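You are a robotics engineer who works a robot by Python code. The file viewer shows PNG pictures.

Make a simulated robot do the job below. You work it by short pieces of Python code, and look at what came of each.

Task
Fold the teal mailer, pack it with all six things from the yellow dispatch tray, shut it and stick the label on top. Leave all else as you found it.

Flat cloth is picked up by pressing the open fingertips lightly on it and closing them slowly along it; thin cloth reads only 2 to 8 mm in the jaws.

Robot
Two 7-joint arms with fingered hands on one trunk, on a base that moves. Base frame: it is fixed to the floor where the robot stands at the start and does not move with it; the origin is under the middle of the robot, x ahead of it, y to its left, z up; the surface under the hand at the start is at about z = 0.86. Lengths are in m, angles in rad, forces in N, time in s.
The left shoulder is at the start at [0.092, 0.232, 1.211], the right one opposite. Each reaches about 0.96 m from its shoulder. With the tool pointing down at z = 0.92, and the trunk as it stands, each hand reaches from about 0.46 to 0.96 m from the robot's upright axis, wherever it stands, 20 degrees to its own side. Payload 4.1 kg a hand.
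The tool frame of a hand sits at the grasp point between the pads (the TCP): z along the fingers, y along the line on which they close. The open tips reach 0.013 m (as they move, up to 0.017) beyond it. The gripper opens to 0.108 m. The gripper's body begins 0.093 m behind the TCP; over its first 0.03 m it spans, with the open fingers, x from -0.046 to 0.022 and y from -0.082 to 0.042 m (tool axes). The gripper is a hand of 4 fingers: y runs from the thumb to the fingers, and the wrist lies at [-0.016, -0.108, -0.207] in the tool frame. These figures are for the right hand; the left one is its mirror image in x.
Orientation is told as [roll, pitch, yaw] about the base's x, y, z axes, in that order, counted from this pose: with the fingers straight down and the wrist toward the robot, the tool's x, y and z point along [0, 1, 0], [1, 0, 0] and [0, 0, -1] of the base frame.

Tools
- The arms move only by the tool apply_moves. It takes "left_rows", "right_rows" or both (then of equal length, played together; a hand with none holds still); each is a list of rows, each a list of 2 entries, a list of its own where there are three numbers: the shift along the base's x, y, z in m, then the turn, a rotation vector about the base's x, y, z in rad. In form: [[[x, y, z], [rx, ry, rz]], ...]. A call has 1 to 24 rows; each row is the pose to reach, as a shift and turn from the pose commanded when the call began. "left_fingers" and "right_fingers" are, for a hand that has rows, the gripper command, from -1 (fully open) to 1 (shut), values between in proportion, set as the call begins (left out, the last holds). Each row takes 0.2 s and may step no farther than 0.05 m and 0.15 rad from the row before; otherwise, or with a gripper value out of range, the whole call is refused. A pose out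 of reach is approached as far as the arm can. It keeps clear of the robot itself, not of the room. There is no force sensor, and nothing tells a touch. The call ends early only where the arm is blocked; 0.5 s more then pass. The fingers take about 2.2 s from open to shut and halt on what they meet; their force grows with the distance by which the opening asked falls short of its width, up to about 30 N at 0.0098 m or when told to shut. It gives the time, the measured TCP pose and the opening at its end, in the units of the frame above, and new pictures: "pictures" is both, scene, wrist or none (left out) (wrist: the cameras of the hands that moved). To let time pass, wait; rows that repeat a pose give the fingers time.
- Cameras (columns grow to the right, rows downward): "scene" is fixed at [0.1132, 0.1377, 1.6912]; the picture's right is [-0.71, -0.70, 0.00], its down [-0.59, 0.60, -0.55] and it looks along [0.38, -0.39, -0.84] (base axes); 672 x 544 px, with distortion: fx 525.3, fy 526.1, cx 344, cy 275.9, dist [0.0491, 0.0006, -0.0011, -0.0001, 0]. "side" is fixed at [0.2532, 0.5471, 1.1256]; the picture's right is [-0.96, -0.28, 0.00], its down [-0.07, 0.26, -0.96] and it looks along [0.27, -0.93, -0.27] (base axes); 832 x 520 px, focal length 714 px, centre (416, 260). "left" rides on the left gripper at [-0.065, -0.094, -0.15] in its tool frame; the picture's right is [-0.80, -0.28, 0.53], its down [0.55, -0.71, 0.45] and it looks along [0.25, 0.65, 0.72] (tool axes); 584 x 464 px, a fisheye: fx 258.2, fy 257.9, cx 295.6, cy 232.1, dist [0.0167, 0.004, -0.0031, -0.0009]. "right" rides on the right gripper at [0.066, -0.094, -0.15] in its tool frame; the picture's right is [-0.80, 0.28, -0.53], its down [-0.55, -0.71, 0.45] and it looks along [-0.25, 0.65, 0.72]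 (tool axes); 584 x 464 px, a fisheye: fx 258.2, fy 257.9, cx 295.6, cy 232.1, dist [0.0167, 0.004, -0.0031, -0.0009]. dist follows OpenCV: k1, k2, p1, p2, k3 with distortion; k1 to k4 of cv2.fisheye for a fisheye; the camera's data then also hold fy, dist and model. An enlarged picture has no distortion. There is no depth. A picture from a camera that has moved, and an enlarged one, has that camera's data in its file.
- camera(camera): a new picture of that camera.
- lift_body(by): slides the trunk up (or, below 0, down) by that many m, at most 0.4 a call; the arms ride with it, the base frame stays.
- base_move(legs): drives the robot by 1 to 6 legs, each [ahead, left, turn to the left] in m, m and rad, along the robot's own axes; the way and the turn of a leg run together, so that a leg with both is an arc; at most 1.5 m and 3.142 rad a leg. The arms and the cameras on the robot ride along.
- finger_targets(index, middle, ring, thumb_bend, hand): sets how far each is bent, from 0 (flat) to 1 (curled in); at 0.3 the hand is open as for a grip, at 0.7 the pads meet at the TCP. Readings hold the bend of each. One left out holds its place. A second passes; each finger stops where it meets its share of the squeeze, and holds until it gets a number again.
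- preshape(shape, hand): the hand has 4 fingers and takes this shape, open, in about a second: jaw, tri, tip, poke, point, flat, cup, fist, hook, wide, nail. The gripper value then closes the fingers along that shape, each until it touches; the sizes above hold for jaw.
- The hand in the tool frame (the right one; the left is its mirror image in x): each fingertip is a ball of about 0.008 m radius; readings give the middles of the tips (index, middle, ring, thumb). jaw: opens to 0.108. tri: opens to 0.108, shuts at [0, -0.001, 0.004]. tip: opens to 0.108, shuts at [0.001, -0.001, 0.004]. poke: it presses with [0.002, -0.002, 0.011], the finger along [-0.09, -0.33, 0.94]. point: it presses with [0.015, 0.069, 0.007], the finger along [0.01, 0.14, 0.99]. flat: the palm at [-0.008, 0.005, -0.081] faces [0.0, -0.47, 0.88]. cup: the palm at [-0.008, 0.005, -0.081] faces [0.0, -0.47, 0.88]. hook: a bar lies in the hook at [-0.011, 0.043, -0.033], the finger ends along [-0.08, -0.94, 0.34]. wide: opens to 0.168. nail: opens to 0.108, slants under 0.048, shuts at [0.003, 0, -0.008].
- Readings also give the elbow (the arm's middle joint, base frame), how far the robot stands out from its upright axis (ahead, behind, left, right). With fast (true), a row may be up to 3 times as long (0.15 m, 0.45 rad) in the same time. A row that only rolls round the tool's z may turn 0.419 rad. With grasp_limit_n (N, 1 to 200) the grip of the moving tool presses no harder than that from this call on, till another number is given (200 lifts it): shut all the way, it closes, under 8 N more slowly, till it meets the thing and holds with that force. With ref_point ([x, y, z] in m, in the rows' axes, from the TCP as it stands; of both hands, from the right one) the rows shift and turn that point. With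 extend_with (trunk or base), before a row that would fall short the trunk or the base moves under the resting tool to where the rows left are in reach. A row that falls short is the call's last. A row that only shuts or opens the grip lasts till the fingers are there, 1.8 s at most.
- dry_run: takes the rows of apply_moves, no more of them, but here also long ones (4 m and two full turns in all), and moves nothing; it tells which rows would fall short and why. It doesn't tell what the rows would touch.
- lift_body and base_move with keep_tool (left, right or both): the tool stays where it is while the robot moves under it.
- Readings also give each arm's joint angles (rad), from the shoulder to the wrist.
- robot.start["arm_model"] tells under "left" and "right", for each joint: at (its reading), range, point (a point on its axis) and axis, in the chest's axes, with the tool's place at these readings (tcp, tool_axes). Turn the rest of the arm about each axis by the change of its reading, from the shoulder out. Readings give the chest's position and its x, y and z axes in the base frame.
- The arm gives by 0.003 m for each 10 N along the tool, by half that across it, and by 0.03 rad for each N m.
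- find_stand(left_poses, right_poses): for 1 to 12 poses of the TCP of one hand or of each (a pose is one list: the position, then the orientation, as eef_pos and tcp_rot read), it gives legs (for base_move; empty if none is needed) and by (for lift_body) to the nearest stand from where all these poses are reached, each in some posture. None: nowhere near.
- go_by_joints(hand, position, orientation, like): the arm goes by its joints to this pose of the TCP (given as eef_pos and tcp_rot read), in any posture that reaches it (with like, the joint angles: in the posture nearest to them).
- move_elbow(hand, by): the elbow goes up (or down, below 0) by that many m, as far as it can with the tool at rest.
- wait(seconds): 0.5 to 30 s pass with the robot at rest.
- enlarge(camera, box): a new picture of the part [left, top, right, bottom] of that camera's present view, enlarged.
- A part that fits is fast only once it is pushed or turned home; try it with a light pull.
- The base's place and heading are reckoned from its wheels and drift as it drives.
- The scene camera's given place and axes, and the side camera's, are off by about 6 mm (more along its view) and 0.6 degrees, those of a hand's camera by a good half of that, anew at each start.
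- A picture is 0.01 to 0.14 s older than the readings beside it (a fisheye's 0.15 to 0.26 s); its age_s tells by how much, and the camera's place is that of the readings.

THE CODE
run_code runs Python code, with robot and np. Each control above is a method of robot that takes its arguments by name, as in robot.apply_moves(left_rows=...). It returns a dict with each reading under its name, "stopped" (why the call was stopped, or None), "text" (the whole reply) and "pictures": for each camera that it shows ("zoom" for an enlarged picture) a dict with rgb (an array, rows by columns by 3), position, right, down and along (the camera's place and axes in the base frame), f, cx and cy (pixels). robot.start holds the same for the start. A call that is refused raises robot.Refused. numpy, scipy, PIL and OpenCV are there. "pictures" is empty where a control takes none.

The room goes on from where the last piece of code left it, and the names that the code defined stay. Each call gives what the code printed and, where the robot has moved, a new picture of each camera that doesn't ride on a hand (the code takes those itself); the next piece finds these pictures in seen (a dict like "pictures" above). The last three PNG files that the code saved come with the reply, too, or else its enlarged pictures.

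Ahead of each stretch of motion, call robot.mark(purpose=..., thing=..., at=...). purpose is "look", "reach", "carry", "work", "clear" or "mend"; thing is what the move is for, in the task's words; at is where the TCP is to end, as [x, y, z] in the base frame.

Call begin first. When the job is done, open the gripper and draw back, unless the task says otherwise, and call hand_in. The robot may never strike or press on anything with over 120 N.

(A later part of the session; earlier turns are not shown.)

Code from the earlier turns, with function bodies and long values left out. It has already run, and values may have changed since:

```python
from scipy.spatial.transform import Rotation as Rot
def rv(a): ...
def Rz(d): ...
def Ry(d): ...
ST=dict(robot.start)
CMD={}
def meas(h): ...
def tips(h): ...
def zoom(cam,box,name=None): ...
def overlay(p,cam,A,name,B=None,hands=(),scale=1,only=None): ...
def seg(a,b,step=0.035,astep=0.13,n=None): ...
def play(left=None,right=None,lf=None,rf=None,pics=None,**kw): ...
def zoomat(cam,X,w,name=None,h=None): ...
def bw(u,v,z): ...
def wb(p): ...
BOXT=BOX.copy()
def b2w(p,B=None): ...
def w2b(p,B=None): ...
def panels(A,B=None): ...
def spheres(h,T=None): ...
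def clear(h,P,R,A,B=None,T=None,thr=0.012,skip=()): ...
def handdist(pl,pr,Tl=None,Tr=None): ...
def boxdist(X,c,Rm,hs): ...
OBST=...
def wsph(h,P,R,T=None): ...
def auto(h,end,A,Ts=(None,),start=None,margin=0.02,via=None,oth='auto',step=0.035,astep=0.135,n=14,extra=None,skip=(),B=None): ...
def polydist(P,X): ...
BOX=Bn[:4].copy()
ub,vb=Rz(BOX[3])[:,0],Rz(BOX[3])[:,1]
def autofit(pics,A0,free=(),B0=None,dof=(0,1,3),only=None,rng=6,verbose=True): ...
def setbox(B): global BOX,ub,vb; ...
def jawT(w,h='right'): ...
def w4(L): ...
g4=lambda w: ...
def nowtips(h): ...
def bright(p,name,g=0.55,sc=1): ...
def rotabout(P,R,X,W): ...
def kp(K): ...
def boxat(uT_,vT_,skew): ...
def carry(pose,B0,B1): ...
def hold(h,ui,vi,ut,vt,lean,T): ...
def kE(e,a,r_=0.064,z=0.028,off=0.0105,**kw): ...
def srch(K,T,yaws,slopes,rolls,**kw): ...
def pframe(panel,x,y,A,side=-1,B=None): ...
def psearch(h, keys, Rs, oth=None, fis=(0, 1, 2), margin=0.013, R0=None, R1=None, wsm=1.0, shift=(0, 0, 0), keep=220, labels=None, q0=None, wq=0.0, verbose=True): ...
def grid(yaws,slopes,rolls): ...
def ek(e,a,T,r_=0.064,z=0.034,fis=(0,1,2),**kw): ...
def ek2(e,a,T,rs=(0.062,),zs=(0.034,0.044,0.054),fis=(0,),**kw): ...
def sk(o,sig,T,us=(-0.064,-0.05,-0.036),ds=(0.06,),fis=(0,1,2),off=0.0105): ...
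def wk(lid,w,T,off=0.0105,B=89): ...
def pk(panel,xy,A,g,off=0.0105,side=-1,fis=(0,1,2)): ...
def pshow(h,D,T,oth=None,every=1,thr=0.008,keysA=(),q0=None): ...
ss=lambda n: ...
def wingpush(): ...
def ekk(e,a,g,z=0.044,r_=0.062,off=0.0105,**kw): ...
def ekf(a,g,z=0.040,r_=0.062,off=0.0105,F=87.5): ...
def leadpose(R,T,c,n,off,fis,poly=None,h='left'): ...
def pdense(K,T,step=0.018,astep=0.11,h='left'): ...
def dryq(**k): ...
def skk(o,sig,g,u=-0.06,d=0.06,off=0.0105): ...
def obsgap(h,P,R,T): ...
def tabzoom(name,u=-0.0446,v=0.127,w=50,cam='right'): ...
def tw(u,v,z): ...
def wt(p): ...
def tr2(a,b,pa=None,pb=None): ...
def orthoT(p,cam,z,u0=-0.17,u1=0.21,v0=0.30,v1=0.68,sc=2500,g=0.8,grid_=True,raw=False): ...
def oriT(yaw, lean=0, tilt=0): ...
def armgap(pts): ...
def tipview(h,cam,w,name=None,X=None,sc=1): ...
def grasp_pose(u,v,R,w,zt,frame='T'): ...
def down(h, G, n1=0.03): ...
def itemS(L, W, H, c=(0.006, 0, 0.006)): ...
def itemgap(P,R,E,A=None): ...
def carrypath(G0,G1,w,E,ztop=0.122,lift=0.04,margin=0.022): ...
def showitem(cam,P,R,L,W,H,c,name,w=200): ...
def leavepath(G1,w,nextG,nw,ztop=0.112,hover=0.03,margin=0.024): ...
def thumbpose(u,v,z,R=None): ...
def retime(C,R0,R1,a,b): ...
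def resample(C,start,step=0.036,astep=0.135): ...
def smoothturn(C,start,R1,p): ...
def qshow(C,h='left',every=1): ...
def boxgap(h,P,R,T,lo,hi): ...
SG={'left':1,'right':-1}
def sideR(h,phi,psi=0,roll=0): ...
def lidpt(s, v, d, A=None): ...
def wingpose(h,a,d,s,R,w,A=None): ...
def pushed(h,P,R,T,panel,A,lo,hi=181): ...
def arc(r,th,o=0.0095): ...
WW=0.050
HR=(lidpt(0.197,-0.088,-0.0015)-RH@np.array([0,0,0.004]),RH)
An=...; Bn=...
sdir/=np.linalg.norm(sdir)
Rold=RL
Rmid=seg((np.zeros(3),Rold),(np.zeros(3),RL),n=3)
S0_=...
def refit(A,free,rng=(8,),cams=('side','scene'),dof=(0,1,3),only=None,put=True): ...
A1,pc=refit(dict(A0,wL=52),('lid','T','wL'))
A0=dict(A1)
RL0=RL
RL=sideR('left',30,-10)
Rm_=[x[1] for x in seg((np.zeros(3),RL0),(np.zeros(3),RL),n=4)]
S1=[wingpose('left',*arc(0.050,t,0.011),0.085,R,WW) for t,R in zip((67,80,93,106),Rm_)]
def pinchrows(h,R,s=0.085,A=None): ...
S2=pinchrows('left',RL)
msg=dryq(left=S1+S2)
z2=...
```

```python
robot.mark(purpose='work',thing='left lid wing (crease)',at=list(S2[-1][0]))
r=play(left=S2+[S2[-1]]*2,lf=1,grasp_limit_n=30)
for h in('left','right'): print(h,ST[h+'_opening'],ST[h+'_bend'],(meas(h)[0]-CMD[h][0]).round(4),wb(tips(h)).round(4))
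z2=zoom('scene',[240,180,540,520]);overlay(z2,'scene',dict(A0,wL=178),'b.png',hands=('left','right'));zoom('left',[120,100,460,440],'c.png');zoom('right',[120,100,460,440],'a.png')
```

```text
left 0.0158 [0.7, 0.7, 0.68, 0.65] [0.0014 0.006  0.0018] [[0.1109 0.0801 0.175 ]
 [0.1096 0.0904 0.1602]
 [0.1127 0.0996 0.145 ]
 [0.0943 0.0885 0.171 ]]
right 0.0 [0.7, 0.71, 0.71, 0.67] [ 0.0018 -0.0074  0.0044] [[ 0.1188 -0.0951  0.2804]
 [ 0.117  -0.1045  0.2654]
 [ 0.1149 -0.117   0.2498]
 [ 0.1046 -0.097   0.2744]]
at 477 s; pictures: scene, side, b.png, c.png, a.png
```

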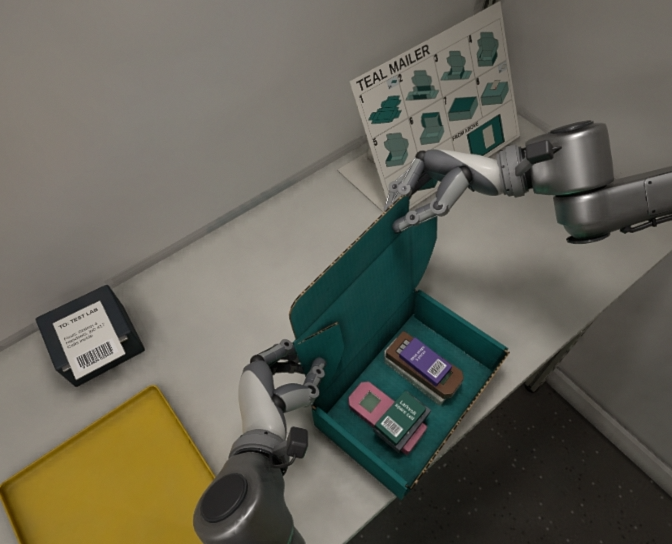

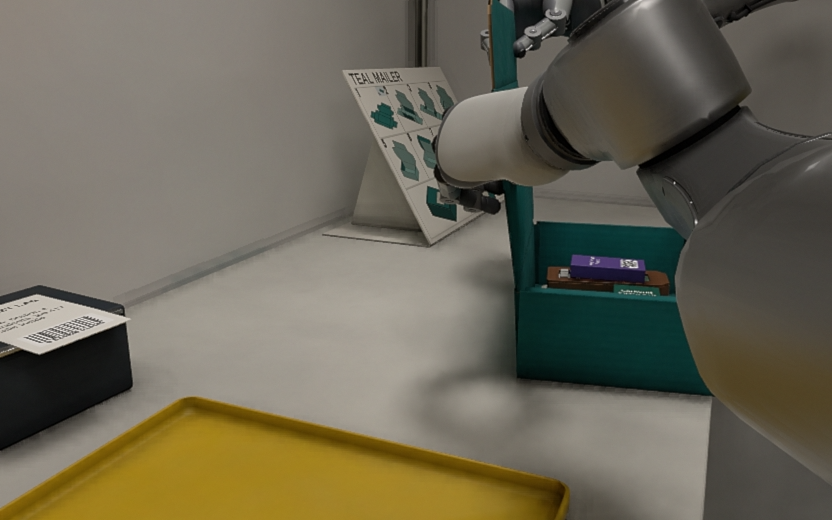

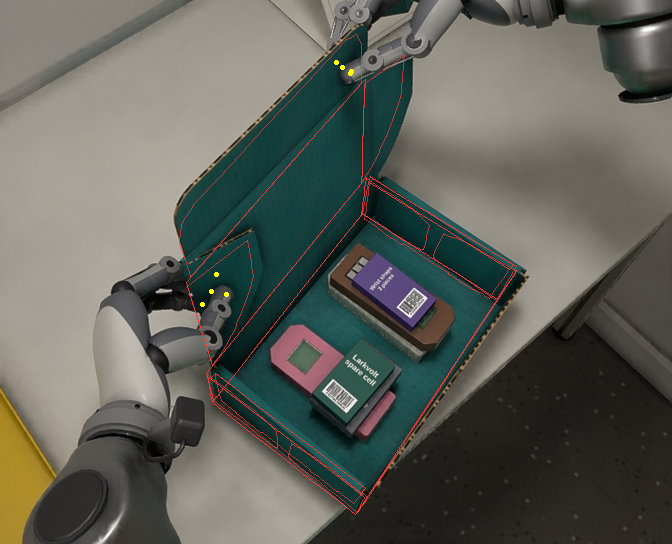

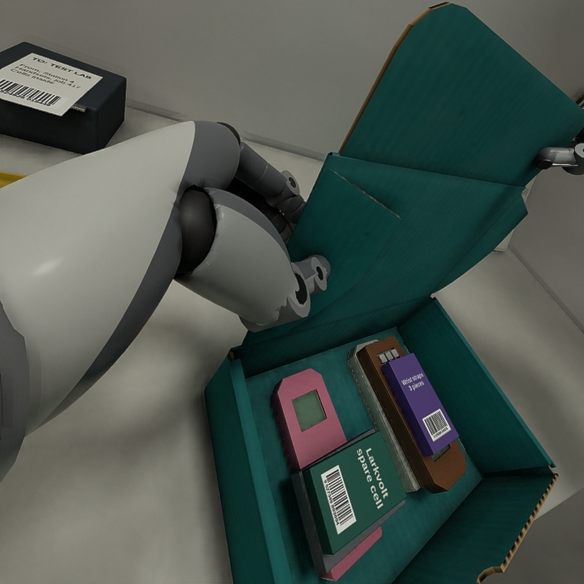

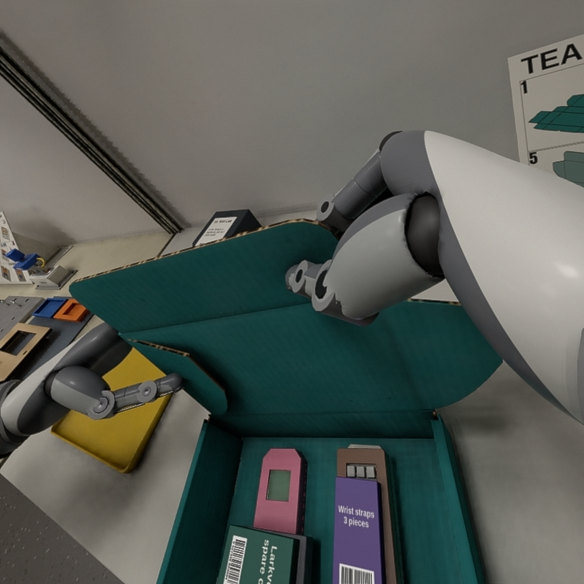

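```python
A1,pc=refit(dict(A0,wL=168),('lid','T','wR'),rng=(12,6),only=('lid','T','wR','F','oL','oR','base','sL','sR'))
overlay(pc['scene'],'scene',A1,'a.png',hands=('left','right'))
zr=zoom('right',[150,230,330,400],'b.png');
for ang,nm in((165,'b.png'),(175,'c.png')): overlay(zr,'right',dict(A1,wL=ang),nm,only=('wL','lid'),hands=('left',))
print(wb(tips('left')).round(4),wb(tips('right')).round(4))
Bt=np.r_[tw(-0.045,0.085,0)[:2],BOX[2],BOXT[3]-1.0];Bc=BOX.copy();setbox(Bt)
RR=sideR('right',30,-3)
for a,d in((0.092,-0.022),(0.078,-0.031),(0.062,-0.032),(0.052,-0.029)):
    P,R=wingpose('right',a,d,0.085,RR,WW,A1);S=wsph('right',P,R,jawT(WW,'right'));print([(o[3],round(float((boxdist(S[:,:3],*o[:3])-S[:,3]).min()),3)) for o in OBST if 'card' in o[3]])
setbox(Bc)
```

```text
box [-0.1102  0.0333] 11.43 {'lid': -1.7, 'T': -14.0, 'wR': -5.5}
[[0.1102 0.0897 0.175 ]
 [0.1084 0.1    0.1602]
 [0.111  0.1093 0.145 ]
 [0.0932 0.0974 0.171 ]] [[ 0.1263 -0.0849  0.2804]
 [ 0.125  -0.0944  0.2654]
 [ 0.1235 -0.107   0.2498]
 [ 0.1122 -0.0875  0.2744]]
[('card', 0.067), ('card2', 0.037), ('card3', 0.086)]
[('card', 0.071), ('card2', 0.032), ('card3', 0.079)]
[('card', 0.077), ('card2', 0.033), ('card3', 0.081)]
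[('card', 0.082), ('card2', 0.038), ('card3', 0.085)]
at 477 s; pictures: a.png, b.png, c.png
```

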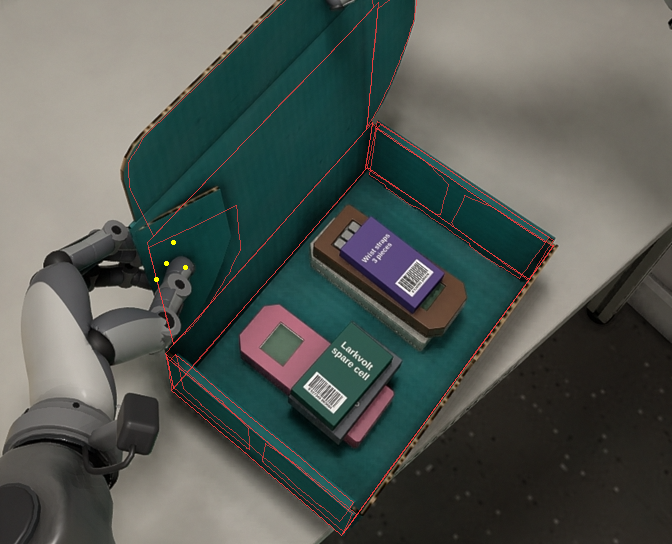

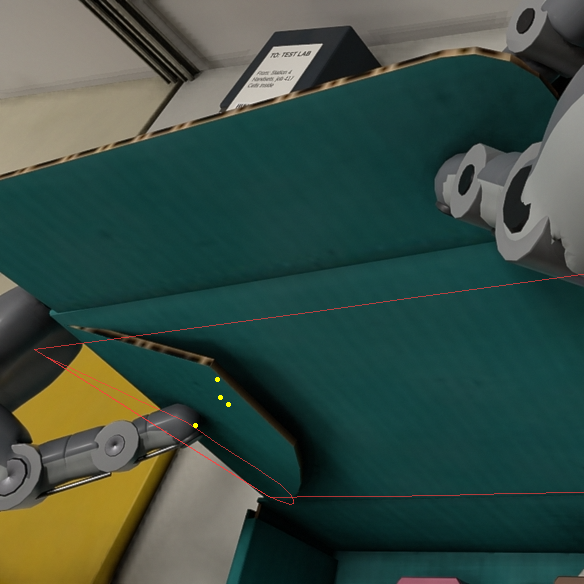

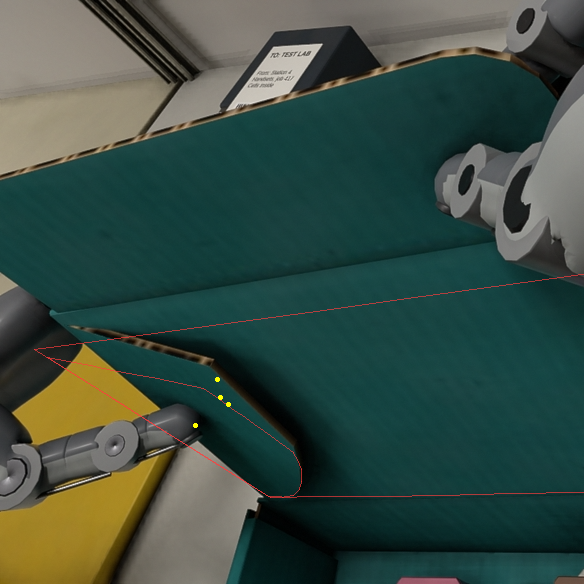

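```python
Bc=BOX.copy();ML,MR=meas('left'),meas('right')
def boxmove(pose,f,Bc,Bt,dl=0,ry=None):
    B=Bc+(Bt-Bc)*f;P,R=pose;x=w2b(P,Bc);hg=np.array([0.0877,0,0.0765]);Rh=Ry(-dl*f);x=hg+Rh@(x-hg)
    dy=(B[3]-Bc[3]) if ry is None else ry*f
    return b2w(x,B),Rz(Bc[3]+dy)@Rh@Rz(-Bc[3])@R
fs=[0,0.06,0.2,0.4,0.6,0.8,0.94,1.0]
Ls=[boxmove(ML,f,Bc,Bt,5,-8) for f in fs];Rs=[boxmove((MR[0],HR[1]),f,Bc,Bt,5,0) for f in fs]
print([round(np.linalg.norm(a[0]-b[0]),4) for a,b in zip(Ls,Rs)],(Ls[-1][0]-Ls[0][0]).round(3),(Rs[-1][0]-Rs[0][0]).round(3))
msg=dryq(left=Ls,right=Rs);print(msg)
if 'fall short' not in msg:
    robot.mark(purpose='mend',thing='mailer (slide it back from the table edge)',at=list(Ls[-1][0]))
    r=play(left=Ls,right=Rs)
    for h in('left','right'): print(h,ST[h+'_opening'],ST[h+'_bend'],(meas(h)[0]-CMD[h][0]).round(4))
    setbox(Bt);A1,pc=refit(dict(A0,wL=170,lid=-3,T=0,wR=0),('lid','T','wR'),rng=(12,6),only=('lid','T','wR','F','oL','oR','base','sL','sR'))
    overlay(pc['scene'],'scene',A1,'a.png',hands=('left','right'));overlay(pc['side'],'side',A1,'b.png',hands=('left','right'))
```

```text
[np.float64(0.2174), np.float64(0.2174), np.float64(0.2174), np.float64(0.2174), np.float64(0.2174), np.float64(0.2174), np.float64(0.2174), np.float64(0.2174)] [0.084 0.021 0.001] [0.034 0.02  0.002]
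every row is in reach
left 0.0134 [0.68, 0.7, 0.68, 0.66] [-0.0005  0.0006  0.0015]
right 0.0 [0.7, 0.71, 0.71, 0.67] [-0.0011 -0.0031  0.0022]
box [-0.0498  0.0825] -1.16 {'lid': -5.5, 'T': 10.1, 'wR': 2.3}
at 479 s; pictures: scene, side, a.png, b.png
```

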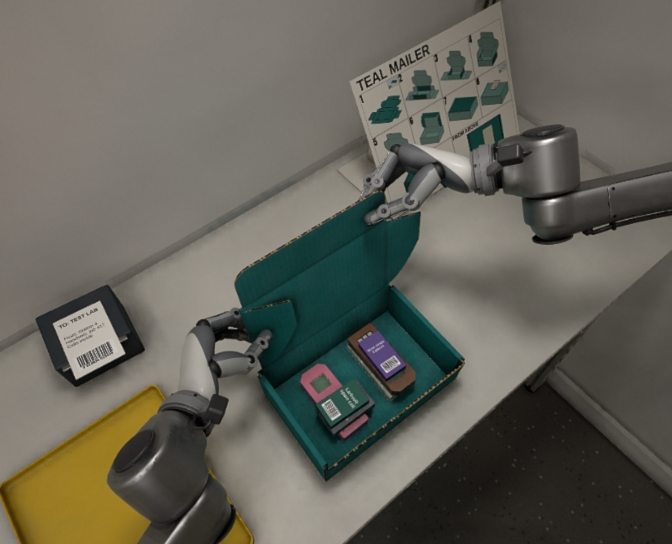

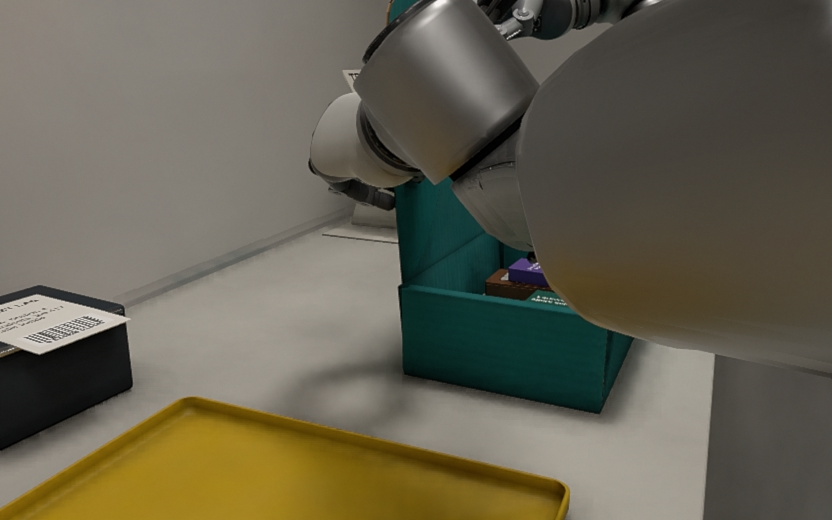

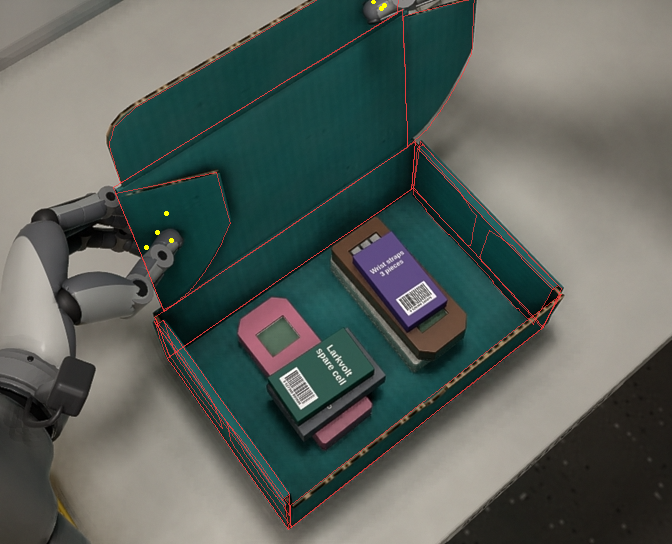

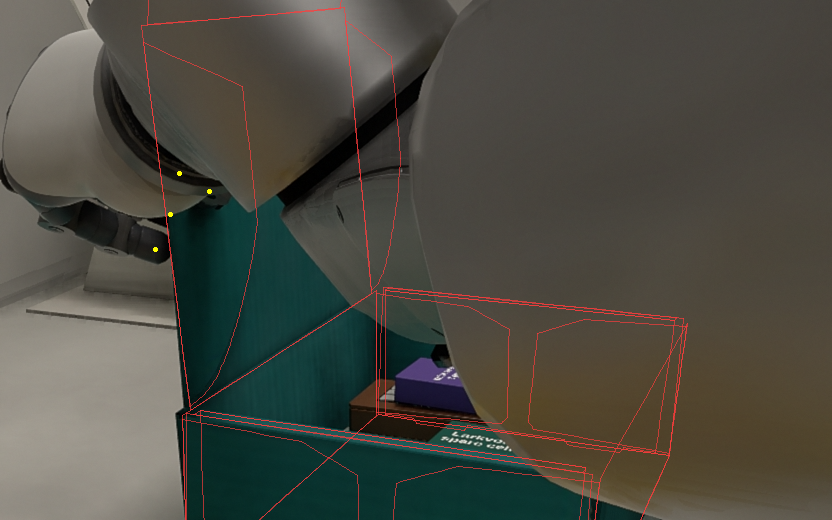

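```python
A0=dict(A1);ML=(meas('left')[0],CMD['left'][1])
def lidrot(pose,dl,press=0,B=None,A=None):
    A=A0 if A is None else A;hg=lidpt(0,0,0,A);Rh=rv(-vb*np.radians(dl));s=lidpt(1,0,0,A)-hg;s/=np.linalg.norm(s)
    return hg+Rh@(pose[0]-press*s-hg),Rh@pose[1]
A2=dict(A0,lid=A0['lid']+5,T=5)
RR=sideR('right',30,-3);H_=CMD['right']
Rs=[H_,H_,H_,(H_[0]-H_[1][:,2]*0.02,H_[1]),(H_[0]-H_[1][:,2]*0.05,H_[1])]
preR=wingpose('right',0.085,-0.031,0.10,RR,WW,A2)
Rs+=auto('right',preR,A2,Ts=(jawT(WW,'right'),),start=Rs[-1],via=[[0,-0.03,0.01]],margin=0.016,step=0.034)
Rs+=[wingpose('right',0.066,-0.032,0.09,RR,WW,A2),wingpose('right',0.054,-0.029,0.086,RR,WW,A2)]
Ls=[ML,ML,lidrot(ML,0,0.003),lidrot(ML,0,0.006),lidrot(ML,1.5,0.007),lidrot(ML,3.5,0.0075),lidrot(ML,5,0.0075)]
msg=dryq(left=Ls,right=Rs);print(msg,len(Rs));print([clear('right',P,R,A2,T=jawT(WW,'right'),thr=0.012) for P,R in Rs[2:]])
print([wb(p[0]).round(3) for p in Rs])
if 'fall short' not in msg:
    robot.mark(purpose='reach',thing='right lid wing',at=list(Rs[-1][0]))
    r=play(left=Ls,right=Rs,rf=g4(WW))
    for h in('left','right'): print(h,ST[h+'_opening'],ST[h+'_joint angles'],(meas(h)[0]-CMD[h][0]).round(4))
    A1,pc=refit(A2,('lid','T','wR'),rng=(10,6),only=('lid','T','wR','F','oL','oR','base','sL','sR'))
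    z2=zoomat('scene',lidpt(0.08,-0.03,0.03),340);overlay(z2,'scene',A1,'a.png',hands=('left','right'));zoom('right',[120,100,460,440],'b.png')
```

```text
auto: worst shortfall mm 0.0 min gap 16.0 [ 0.   -0.01  0.01  0.    0.    0.    0.01 -0.02  0.01  0.    0.    0.  ]
every row is in reach 12
['T/thT:10', 'T/thT:11', '', '', '', '', '', '', '', 'wR/th3:10 wR/th2:10']
[array([ 0.109, -0.089,  0.277]), array([ 0.109, -0.089,  0.277]), array([ 0.109, -0.089,  0.277]), array([ 0.108, -0.107,  0.287]), array([ 0.107, -0.133,  0.301]), array([ 0.12 , -0.153,  0.282]), array([ 0.132, -0.171,  0.261]), array([ 0.143, -0.186,  0.238]), array([ 0.151, -0.198,  0.211]), array([ 0.157, -0.206,  0.183]), array([ 0.157, -0.187,  0.173]), array([ 0.154, -0.175,  0.169])]
left 0.0109 [0.923, 1.045, -1.157, 2.018, 0.295, -0.3, 2.093] [ 0.001  -0.0001  0.0054]
right 0.0502 [1.452, 1.363, -1.878, 1.827, 0.918, 0.225, 1.88] [0.0011 0.0014 0.0007]
box [-0.0485  0.0844] -2.75 {'lid': 2.2, 'T': 4.5, 'wR': 0.6}
at 482 s; pictures: scene, side, a.png, b.png
```

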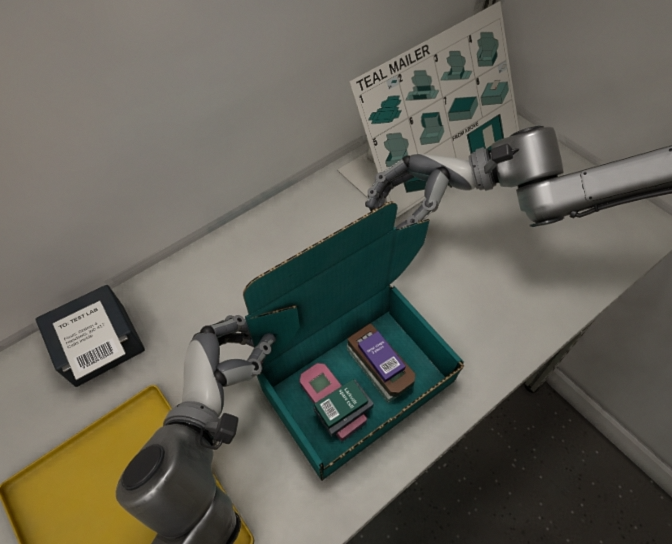

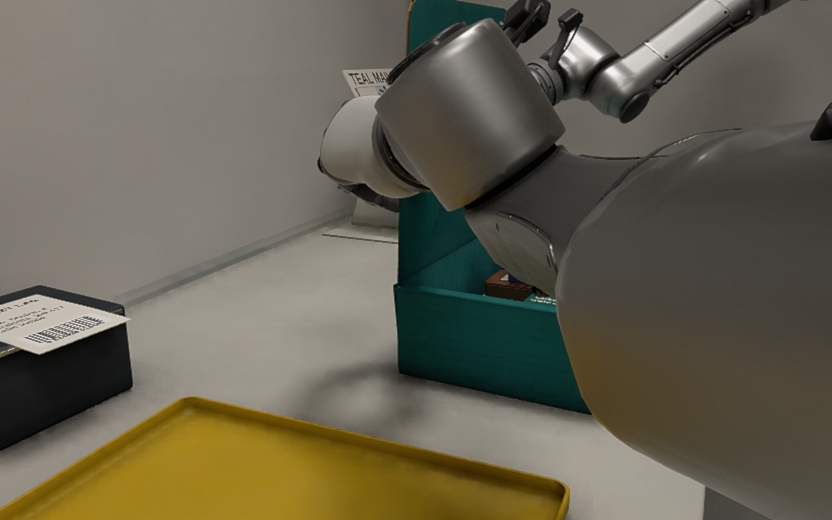

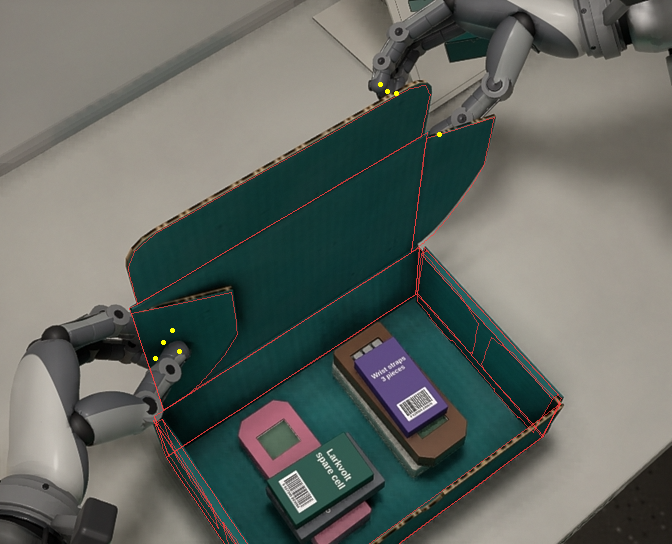

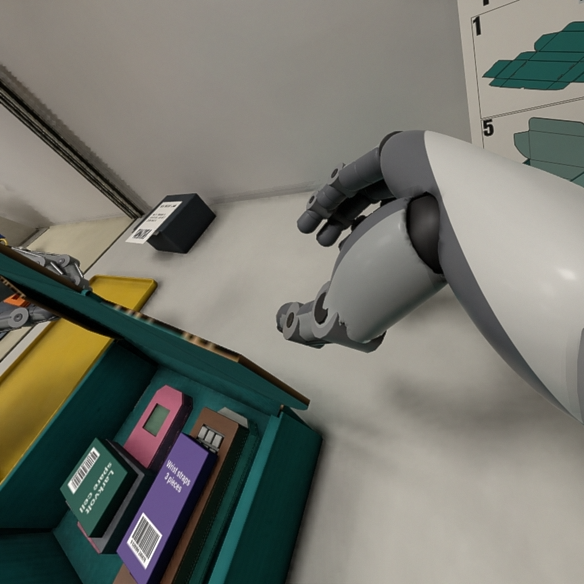

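```python
A0=dict(A1);RR=sideR('right',30,-3)
S1=[wingpose('right',0.054,-0.017,0.091,RR,WW)]+[wingpose('right',*arc(0.052,t,0.011),s,RR,WW) for t,s in ((8,0.097),(23,0.10),(38,0.10),(54,0.10),(70,0.10))]
print(dryq(right=S1))
robot.mark(purpose='work',thing='right lid wing',at=list(S1[-1][0]))
r=play(right=S1)
for h in('left','right'): print(h,ST[h+'_opening'],ST[h+'_joint angles'],(meas(h)[0]-CMD[h][0]).round(4))
A1,pc=refit(dict(A0,wR=66),('lid','T','wR'),rng=(10,6),only=('lid','T','wR','F','oL','oR','base','sL','sR'))
z2=zoomat('scene',lidpt(0.06,-0.03,0.03),340);overlay(z2,'scene',A1,'a.png',hands=('left','right'));zoom('right',[120,100,460,440],'b.png')
```

```text
every row is in reach
left 0.0095 [0.923, 1.042, -1.159, 2.018, 0.295, -0.3, 2.091] [-0.0002 -0.0028  0.0041]
right 0.0502 [0.925, 1.48, -1.199, 2.155, 0.846, -0.133, 1.841] [-0.001  -0.0008  0.001 ]
box [-0.0454  0.0806] -2.1 {'lid': 2.1, 'T': 5.1, 'wR': 76.2}
at 484 s; pictures: scene, side, a.png, b.png
```

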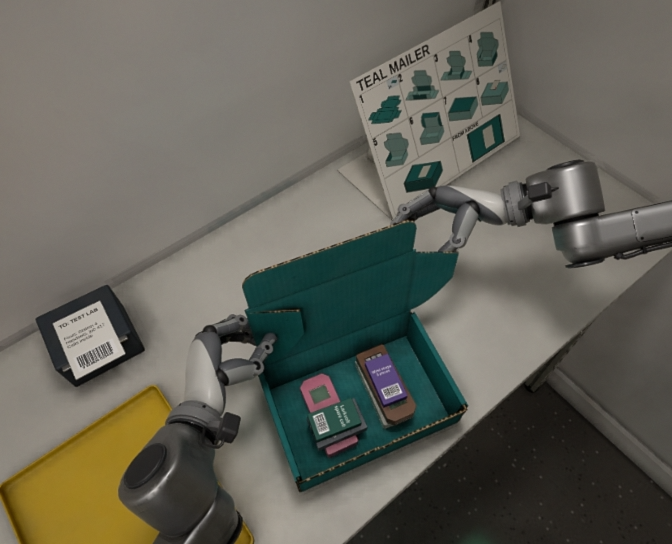

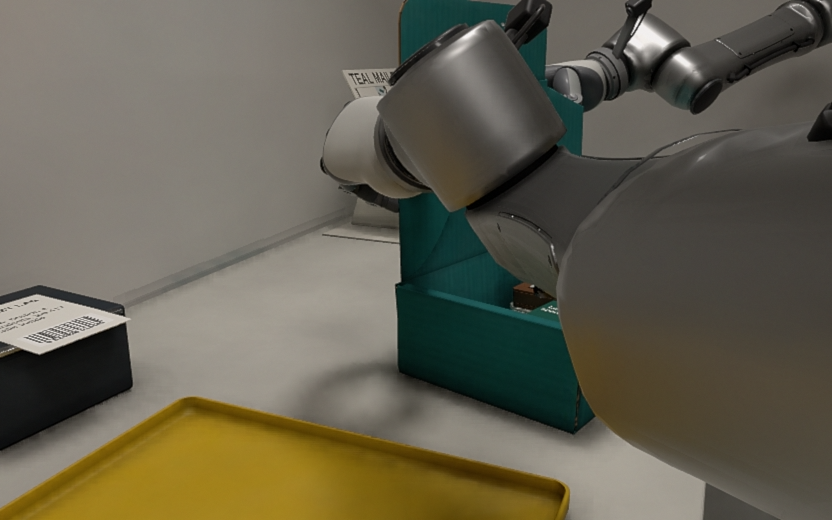

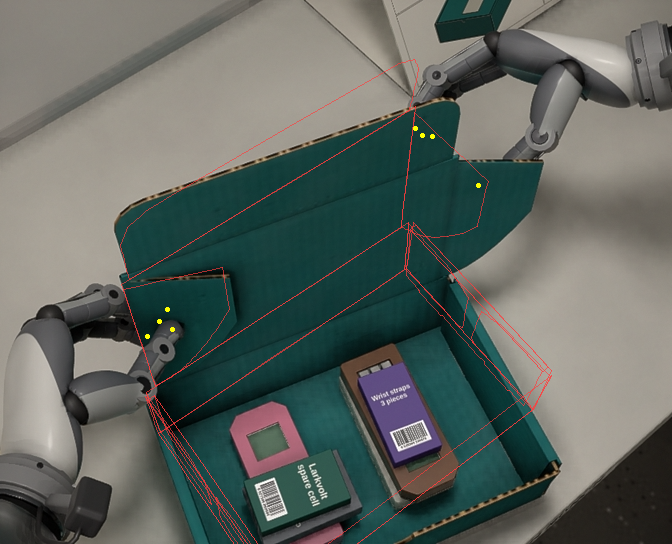

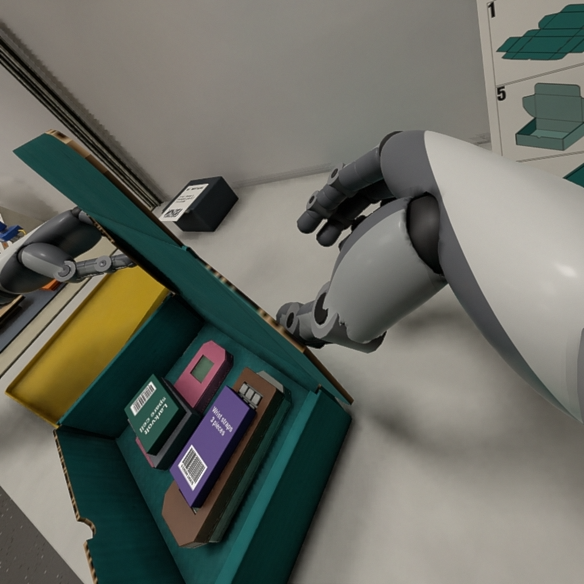

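```python
setbox(np.r_[tw(-0.0485,0.0844,0)[:2],BOX[2],BOXT[3]-2.75])
piv=bw(0.085,0.125,0);Bn=BOX.copy();Bn[:3]=piv+Rz(-12)@(BOX[:3]-piv);Bn[3]-=12;Bn[2]=BOX[2];setbox(Bn)
A1,pc=refit(dict(A0,wR=14),('lid','T','wR'),rng=(14,10,6),only=('lid','T','wR','F','oL','oR','base','sL','sR'))
z2=zoomat('scene',lidpt(0.02,-0.0,0.05),340);overlay(z2,'scene',A1,'a.png',hands=('left','right'))
print(wt(panels(A1)['base']).round(3));print(wb(tips('left')).round(4),wb(tips('right')).round(4))
print('left dev in box axes',((meas('left')[0]-CMD['left'][0])@Rz(BOX[3])).round(4),Rot.from_matrix(meas('left')[1]@CMD['left'][1].T).as_rotvec()@Rz(BOX[3]))
```

```text
box [-0.0734  0.1067] -15.6 {'lid': -1.5, 'T': 4.9, 'wR': 10.1}
[[-0.19   0.002  0.005]
 [-0.119  0.257  0.005]
 [ 0.044  0.212  0.005]
 [-0.028 -0.044  0.005]]
[[0.1023 0.0965 0.1713]
 [0.1013 0.1041 0.16  ]
 [0.1006 0.1151 0.1466]
 [0.0862 0.0979 0.1706]] [[ 0.166  -0.1283  0.1909]
 [ 0.1681 -0.1372  0.1744]
 [ 0.1723 -0.1492  0.1618]
 [ 0.1045 -0.1524  0.1815]]
left dev in box axes [ 0.0009 -0.0026  0.0041] [ 0.     -0.0093 -0.0049]
at 484 s; pictures: a.png
```

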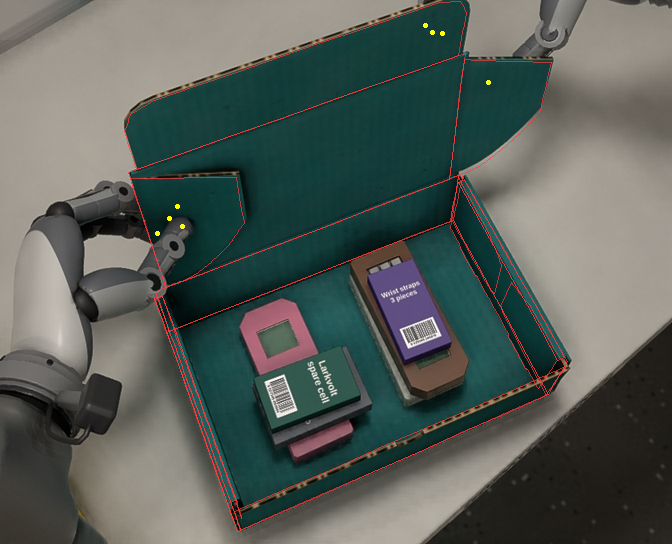

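```python
A0=dict(A1);W2=0.055
Pm=meas('left')[0];LP=(Pm-0.003*vb-np.array([0,0,0.0072]),CMD['left'][1])
Ls=seg(CMD['left'],LP,n=3)
RR=sideR('right',30,-10)
S0_=[wingpose('right',0.036,-0.016,0.103,seg((np.zeros(3),CMD['right'][1]),(np.zeros(3),RR),n=2)[0][1],W2),wingpose('right',0.047,-0.014,0.101,RR,W2),wingpose('right',0.055,-0.008,0.10,RR,W2)]
S1=[wingpose('right',*arc(0.053,t,0.011),0.10,RR,W2) for t in (16,26,36,46)]
Sall=S0_+S1+[wingpose('right',*arc(0.052,t,0.011),0.10,RR,W2) for t in (60,75,90,105,120,133)]
print(dryq(right=Sall));print([clear('right',P,R,A0,T=jawT(W2,'right'),thr=0.012,skip=('wR',)) for P,R in Sall[7:]])
robot.mark(purpose='mend',thing='mailer (press it down)',at=list(LP[0]))
r=play(left=Ls,right=S0_,rf=g4(W2))
print('left dev in box axes',((meas('left')[0]-CMD['left'][0])@Rz(BOX[3])).round(4))
robot.mark(purpose='work',thing='right lid wing',at=list(S1[-1][0]))
r=play(right=S1)
print('left dev in box axes',((meas('left')[0]-CMD['left'][0])@Rz(BOX[3])).round(4),ST['right_joint angles'])
z2=zoomat('scene',lidpt(0.02,-0.0,0.05),340);overlay(z2,'scene',dict(A0,wR=46),'a.png',hands=('left','right'))
```

```text
every row is in reach
['', '', 'lid/idxT:8 lid/idx3:9 lid/midT:11', 'lid/idxT:7 lid/idx3:8 lid/idx2:9', 'lid/idxT:9 lid/idx3:11 lid/idx2:12', '']
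left dev in box axes [0.0009 0.0025 0.0063]
left dev in box axes [-0.0006 -0.0006  0.0063] [0.546, 1.485, -0.826, 2.295, 0.564, -0.297, 2.079]
at 487 s; pictures: scene, side, a.png
```

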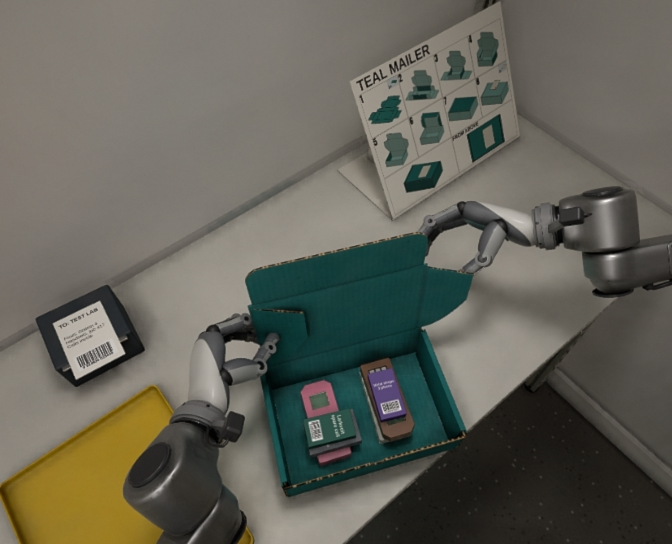

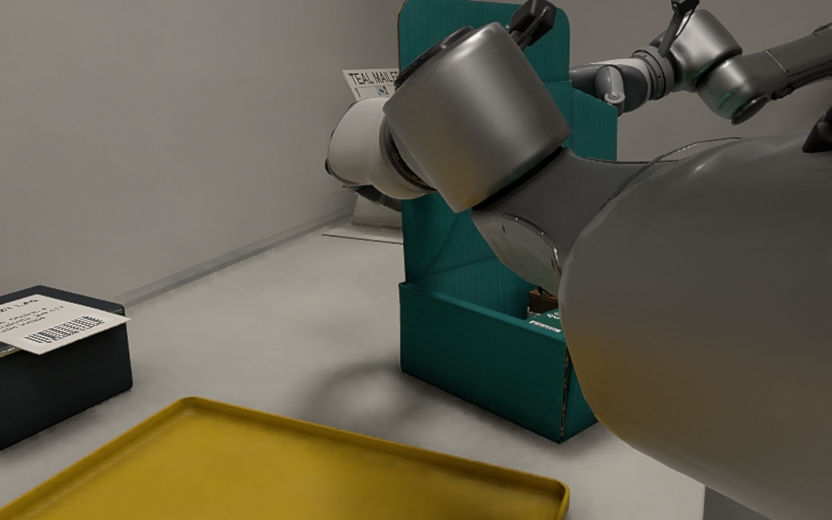

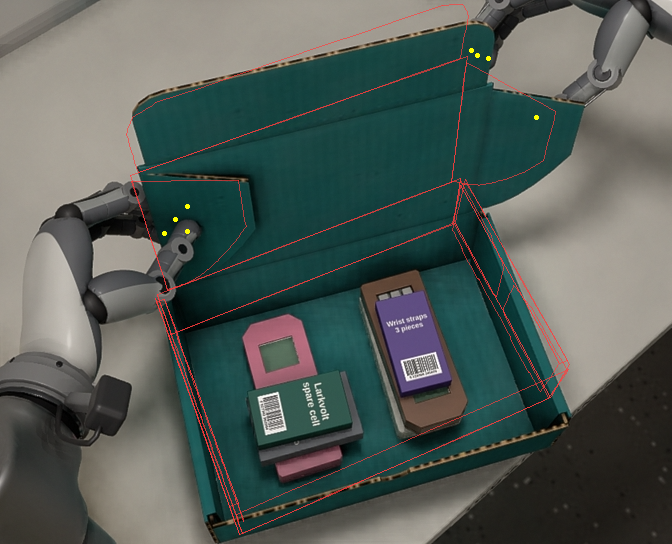

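```python
piv=bw(0.085,0.125,0);Bn=BOX.copy();Bn[:3]=piv+Rz(-8)@(BOX[:3]-piv)-0.003*vb;Bn[3]-=8;Bn[2]=BOX[2];setbox(Bn)
A1,pc=refit(dict(A0,wR=18),('lid','T','wR'),rng=(14,10,6),only=('lid','T','wR','F','oL','oR','base','sL','sR'));A0=dict(A1)
print(wt(panels(A1)['base']).round(3));print(wb(tips('left')).round(4),wb(tips('right')).round(4))
z2=zoomat('scene',lidpt(0.02,-0.0,0.05),340);overlay(z2,'scene',A1,'a.png',hands=('left','right'))
def wingloc(X,h='right',A=None):
    A=A0 if A is None else A;o=lidpt(0,0,0,A);M=np.array([lidpt(1,0,0,A)-o,lidpt(0,1,0,A)-o,lidpt(0,0,1,A)-o]);x=np.linalg.solve(M.T,(np.array(X)-o).T).T
    return np.c_[SG[h]*x[...,1]-0.1225,x[...,2],x[...,0]]
print('a,d,s',wingloc(tips('right')).round(4))
zoom('right',[220,220,400,400],'b.png')
```

```text
box [-0.0872  0.1195] -23.08 {'lid': -4.0, 'T': 5.4, 'wR': 14.0}
[[-0.217  0.031  0.005]
 [-0.113  0.274  0.005]
 [ 0.042  0.208  0.005]
 [-0.061 -0.036  0.005]]
[[0.1055 0.0964 0.1751]
 [0.1049 0.107  0.1605]
 [0.1037 0.1169 0.146 ]
 [0.0894 0.1002 0.1691]] [[ 0.17   -0.1378  0.1911]
 [ 0.1734 -0.1459  0.1761]
 [ 0.1773 -0.1577  0.1624]
 [ 0.1052 -0.1656  0.1829]]
a,d,s [[ 0.0162 -0.0699  0.1191]
 [ 0.0242 -0.075   0.1045]
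 [ 0.0362 -0.0804  0.0912]
 [ 0.0441 -0.006   0.1036]]
at 487 s; pictures: a.png, b.png
```

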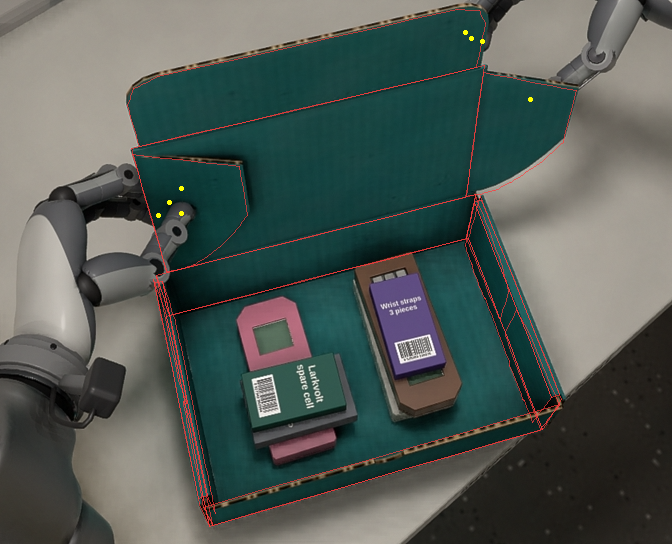

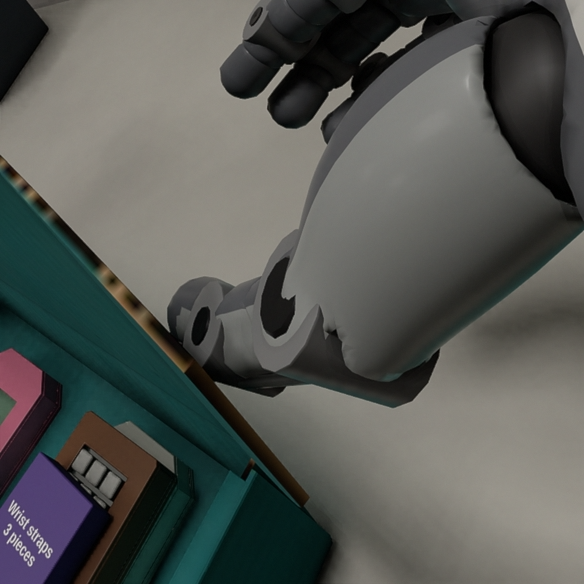

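```python
for psi in(-10,-16):
    R_=sideR('right',30,psi);W2=0.058
    Sall=[wingpose('right',*arc(0.052,t,0.011),0.10,R_,W2) for t in (0,15,30,45,60,75,90,105,120,133)]
    print(psi,dryq(right=Sall));print([clear('right',P,R,A0,T=jawT(W2,'right'),thr=0.012,skip=('wR',)) for P,R in Sall[5:]]);qshow(Sall,'right',every=3)
print(wingloc(tips('left'),'left').round(4))
Rt=sideR('left',90,0);A3=dict(A0,wL=100)
for lean in(0,15):
  Rt=sideR('left',90-lean,0)
  for s in(0.16,0.165):
    TP=(lidpt(s,-0.02,-0.0015,A3)-Rt@np.array([0,0,0.004]),Rt);print(lean,s,clear('left',*TP,A3,T=jawT(0.003,'left'),thr=0.012))
    S=wsph('left',*TP,jawT(0.003,'left'));N=spheres('left',jawT(0.003,'left'))[1];d=polydist(panels(A3)['T'],S[:,:3])-S[:,3];print({n:round(min(x for x,m in zip(d,N) if m==n)*1000) for n in dict.fromkeys(N)})
```

```text
-10 every row is in reach
['', 'lid/idxT:10 lid/idx3:11', 'lid/idxT:9 lid/idx3:10 lid/idx2:10', 'lid/idxT:11', '']
0 [-0.019 -0.092  0.183] -13.0 [ 0.24  1.17 -0.33  2.35  0.76 -0.7   1.76] 0.0 [-0.42 -0.46  0.18]
3 [-0.052 -0.07   0.188] -13.0 [ 0.19  1.07 -0.26  2.47  0.71 -0.86  1.76] 0.0 [-0.43 -0.45  0.15]
6 [-0.06  -0.031  0.19 ] -13.0 [ 0.27  0.98 -0.36  2.51  0.59 -0.97  1.83] 0.002 [-0.4  -0.42  0.12]
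9 [-0.039  0.002  0.19 ] -13.0 [ 0.36  0.81 -0.39  2.47  0.55 -1.1   1.77] 0.0 [-0.36 -0.37  0.09]
-16 every row is in reach
['lid/idxT:12', 'lid/idxT:7 lid/idx3:9 lid/idx2:11', 'lid/idxT:6 lid/idx3:8 lid/idx2:10', 'lid/idxT:9 lid/idx3:11', '']
0 [-0.018 -0.089  0.183] -7.0 [ 0.33  1.32 -0.48  2.3   0.87 -0.5   1.72] 0.0 [-0.41 -0.48  0.24]
3 [-0.051 -0.066  0.188] -7.0 [ 0.22  1.14 -0.28  2.43  0.86 -0.74  1.65] 0.0 [-0.42 -0.46  0.17]
6 [-0.059 -0.027  0.19 ] -7.0 [ 0.29  1.04 -0.36  2.48  0.73 -0.86  1.74] 0.0 [-0.4  -0.44  0.15]
9 [-0.038  0.006  0.19 ] -7.0 [ 0.38  0.88 -0.39  2.43  0.7  -0.99  1.69] 0.0 [-0.36 -0.39  0.11]
[[-0.0256 -0.0073  0.0958]
 [-0.0149 -0.0083  0.0811]
 [-0.0049 -0.0087  0.0665]
 [-0.0217  0.0082  0.0879]]
0 0.16 lid/thT:1 lid/ringT:3 lid/idxT:3 T/thT:2 T/ringT:3 T/idxT:3
{'idx1': 17, 'idx2': 9, 'idx3': 6, 'idxT': 3, 'palm': 21, 'mid1': 23, 'mid2': 12, 'mid3': 8, 'midT': 3, 'ring1': 16, 'ring2': 8, 'ring3': 6, 'ringT': 3, 'th1': 18, 'th2': 16, 'th3': 9, 'thT': 2, 'wrist': 65, 'cam': 110}
0 0.165 lid/thT:1 lid/idxT:3 lid/midT:3 T/thT:1 T/ringT:3 T/idxT:3
{'idx1': 17, 'idx2': 10, 'idx3': 7, 'idxT': 3, 'palm': 25, 'mid1': 24, 'mid2': 13, 'mid3': 8, 'midT': 3, 'ring1': 17, 'ring2': 8, 'ring3': 6, 'ringT': 3, 'th1': 19, 'th2': 15, 'th3': 8, 'thT': 1, 'wrist': 69, 'cam': 113}
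15 0.16 lid/thT:1 lid/idxT:3 lid/midT:3 T/thT:2 T/idxT:3 T/midT:4
{'idx1': 17, 'idx2': 9, 'idx3': 6, 'idxT': 3, 'palm': 12, 'mid1': 24, 'mid2': 12, 'mid3': 8, 'midT': 4, 'ring1': 16, 'ring2': 8, 'ring3': 6, 'ringT': 5, 'th1': 17, 'th2': 16, 'th3': 9, 'thT': 2, 'wrist': 57, 'cam': 118}
15 0.165 lid/thT:1 lid/midT:3 lid/ringT:3 T/thT:1 T/idxT:3 T/midT:3
{'idx1': 17, 'idx2': 10, 'idx3': 7, 'idxT': 3, 'palm': 16, 'mid1': 24, 'mid2': 13, 'mid3': 9, 'midT': 3, 'ring1': 17, 'ring2': 9, 'ring3': 6, 'ringT': 3, 'th1': 18, 'th2': 15, 'th3': 8, 'thT': 1, 'wrist': 61, 'cam': 121}
at 487 s; pictures: scene, side
```

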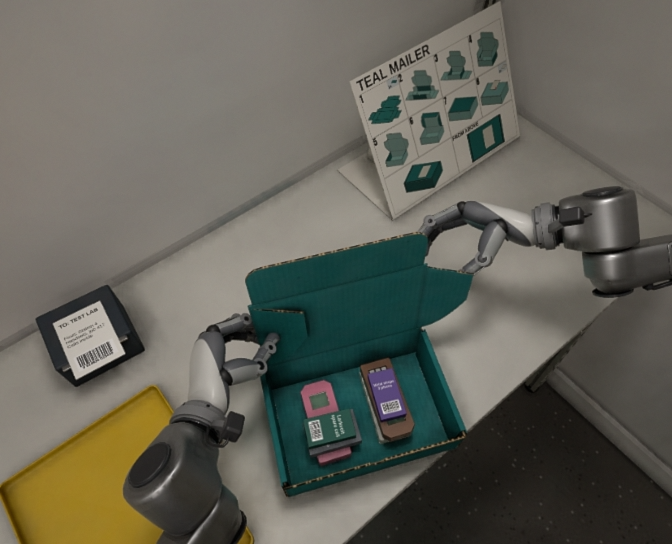

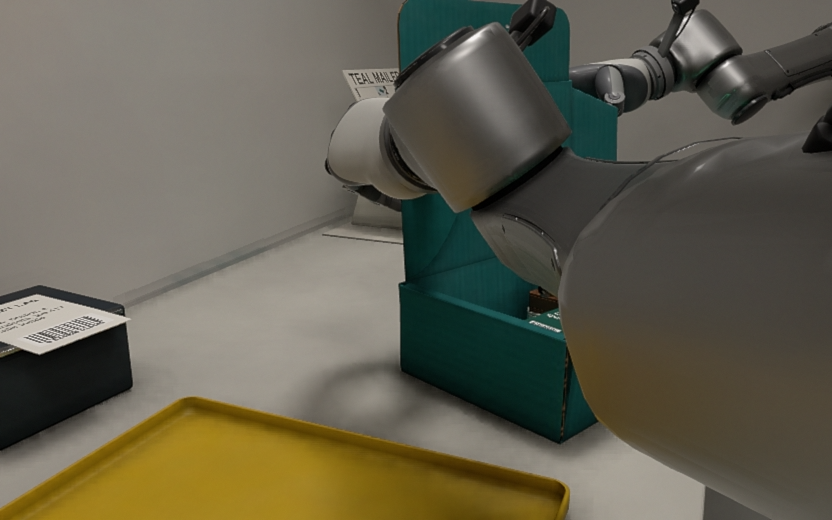

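```python
Bc=BOX.copy();Bt=np.r_[tw(-0.05,0.085,0)[:2],BOX[2],BOXT[3]-2.0]
Pm,Rl=meas('left')[0],CMD['left'][1]
Ls=[(Pm,Rl)]+[wingpose('left',a,d,s,Rl,w) for a,d,s,w in((-0.021,0.019,0.089,0.02),(-0.017,0.027,0.09,0.03),(-0.009,0.034,0.09,0.04),(0.002,0.038,0.091,0.046),(0.016,0.039,0.095,0.046),(0.036,0.038,0.11,0.046))]
Rt=sideR('left',90,8)
TP=(lidpt(0.163,-0.02,-0.0015,A3)-Rt@np.array([0,0,0.004]),Rt);preT=(TP[0]+[0,0,0.098],Rt)
L1=auto('left',preT,A3,Ts=(jawT(0.046,'left'),),start=Ls[-1],via=[[0,0.04,0.08],[0,0.06,0.08]],margin=0.018,step=0.04,oth=None)
L2=seg(preT,(TP[0]+[0,0,0.02],Rt),0.03)+[(TP[0]+[0,0,0.006],Rt),TP]
setbox(Bt);RR=sideR('right',30,-5);RS=wingpose('right',0.056,-0.040,0.10,RR,0.058,dict(A0,lid=-1));setbox(Bc)
Rs=seg(CMD['right'],RS,0.018)
print(len(Ls),len(L1),len(L2),len(Rs));msg=dryq(left=Ls+L1+L2,right=Rs);print(msg)
print([clear('left',P,R,A3,T=jawT(0.046,'left'),thr=0.012) for P,R in (Ls+L1+L2)[4:]]);qshow(Ls+L1+L2,every=4)
print([clear('right',P,R,dict(A0,wR=2),T=jawT(0.058,'right'),thr=0.012) for P,R in Rs],handdist(TP,RS,jawT(0.046,'left'),jawT(0.058,'right')))
S=wsph('right',*RS,jawT(0.058,'right'));print([(o[3],round(float((boxdist(S[:,:3],*o[:3])-S[:,3]).min()),3)) for o in OBST if 'card' in o[3]])
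```

```text
auto: worst shortfall mm 0.1 min gap 17.9 [ 0.02  0.03  0.04  0.    0.   -0.    0.02  0.01  0.02  0.   -0.   -0.  ]
7 8 5 8
every row is in reach
['wL/thT:1 wL/th3:9', '', '', '', '', '', '', '', '', '', '', '', '', '', '', '']
0 [0.038 0.175 0.167] -3.0 [ 0.72  0.87 -0.8   2.07  0.7  -0.56  1.55] 0.0 [-0.3   0.61  0.16]
4 [0.047 0.209 0.184] -3.0 [ 0.62  0.78 -0.53  2.07  0.95 -0.74  1.24] 0.0 [-0.31  0.6   0.13]
8 [0.058 0.21  0.259] -7.0 [ 0.96  0.94 -0.67  2.06  1.09 -0.92  1.29] 0.0 [-0.26  0.62  0.24]
12 [0.03  0.115 0.322] -13.0 [ 1.71  0.89 -1.25  2.    1.25 -1.15  1.42] 0.0 [-0.2   0.52  0.46]
16 [0.004 0.059 0.292] -15.0 [ 1.9   0.69 -1.43  1.94  1.29 -1.27  1.46] 0.0 [-0.18  0.44  0.51]
19 [0.004 0.059 0.246] -15.0 [ 1.82  0.67 -1.46  1.98  1.18 -1.27  1.52] 0.0 [-0.17  0.44  0.47]
['wR/th3:5 wR/th2:5', '', '', '', '', '', '', ''] ('idxT', 'thT', np.float64(0.144))
[('card', 0.094), ('card2', 0.033), ('card3', 0.076)]
at 487 s; pictures: scene, side
```

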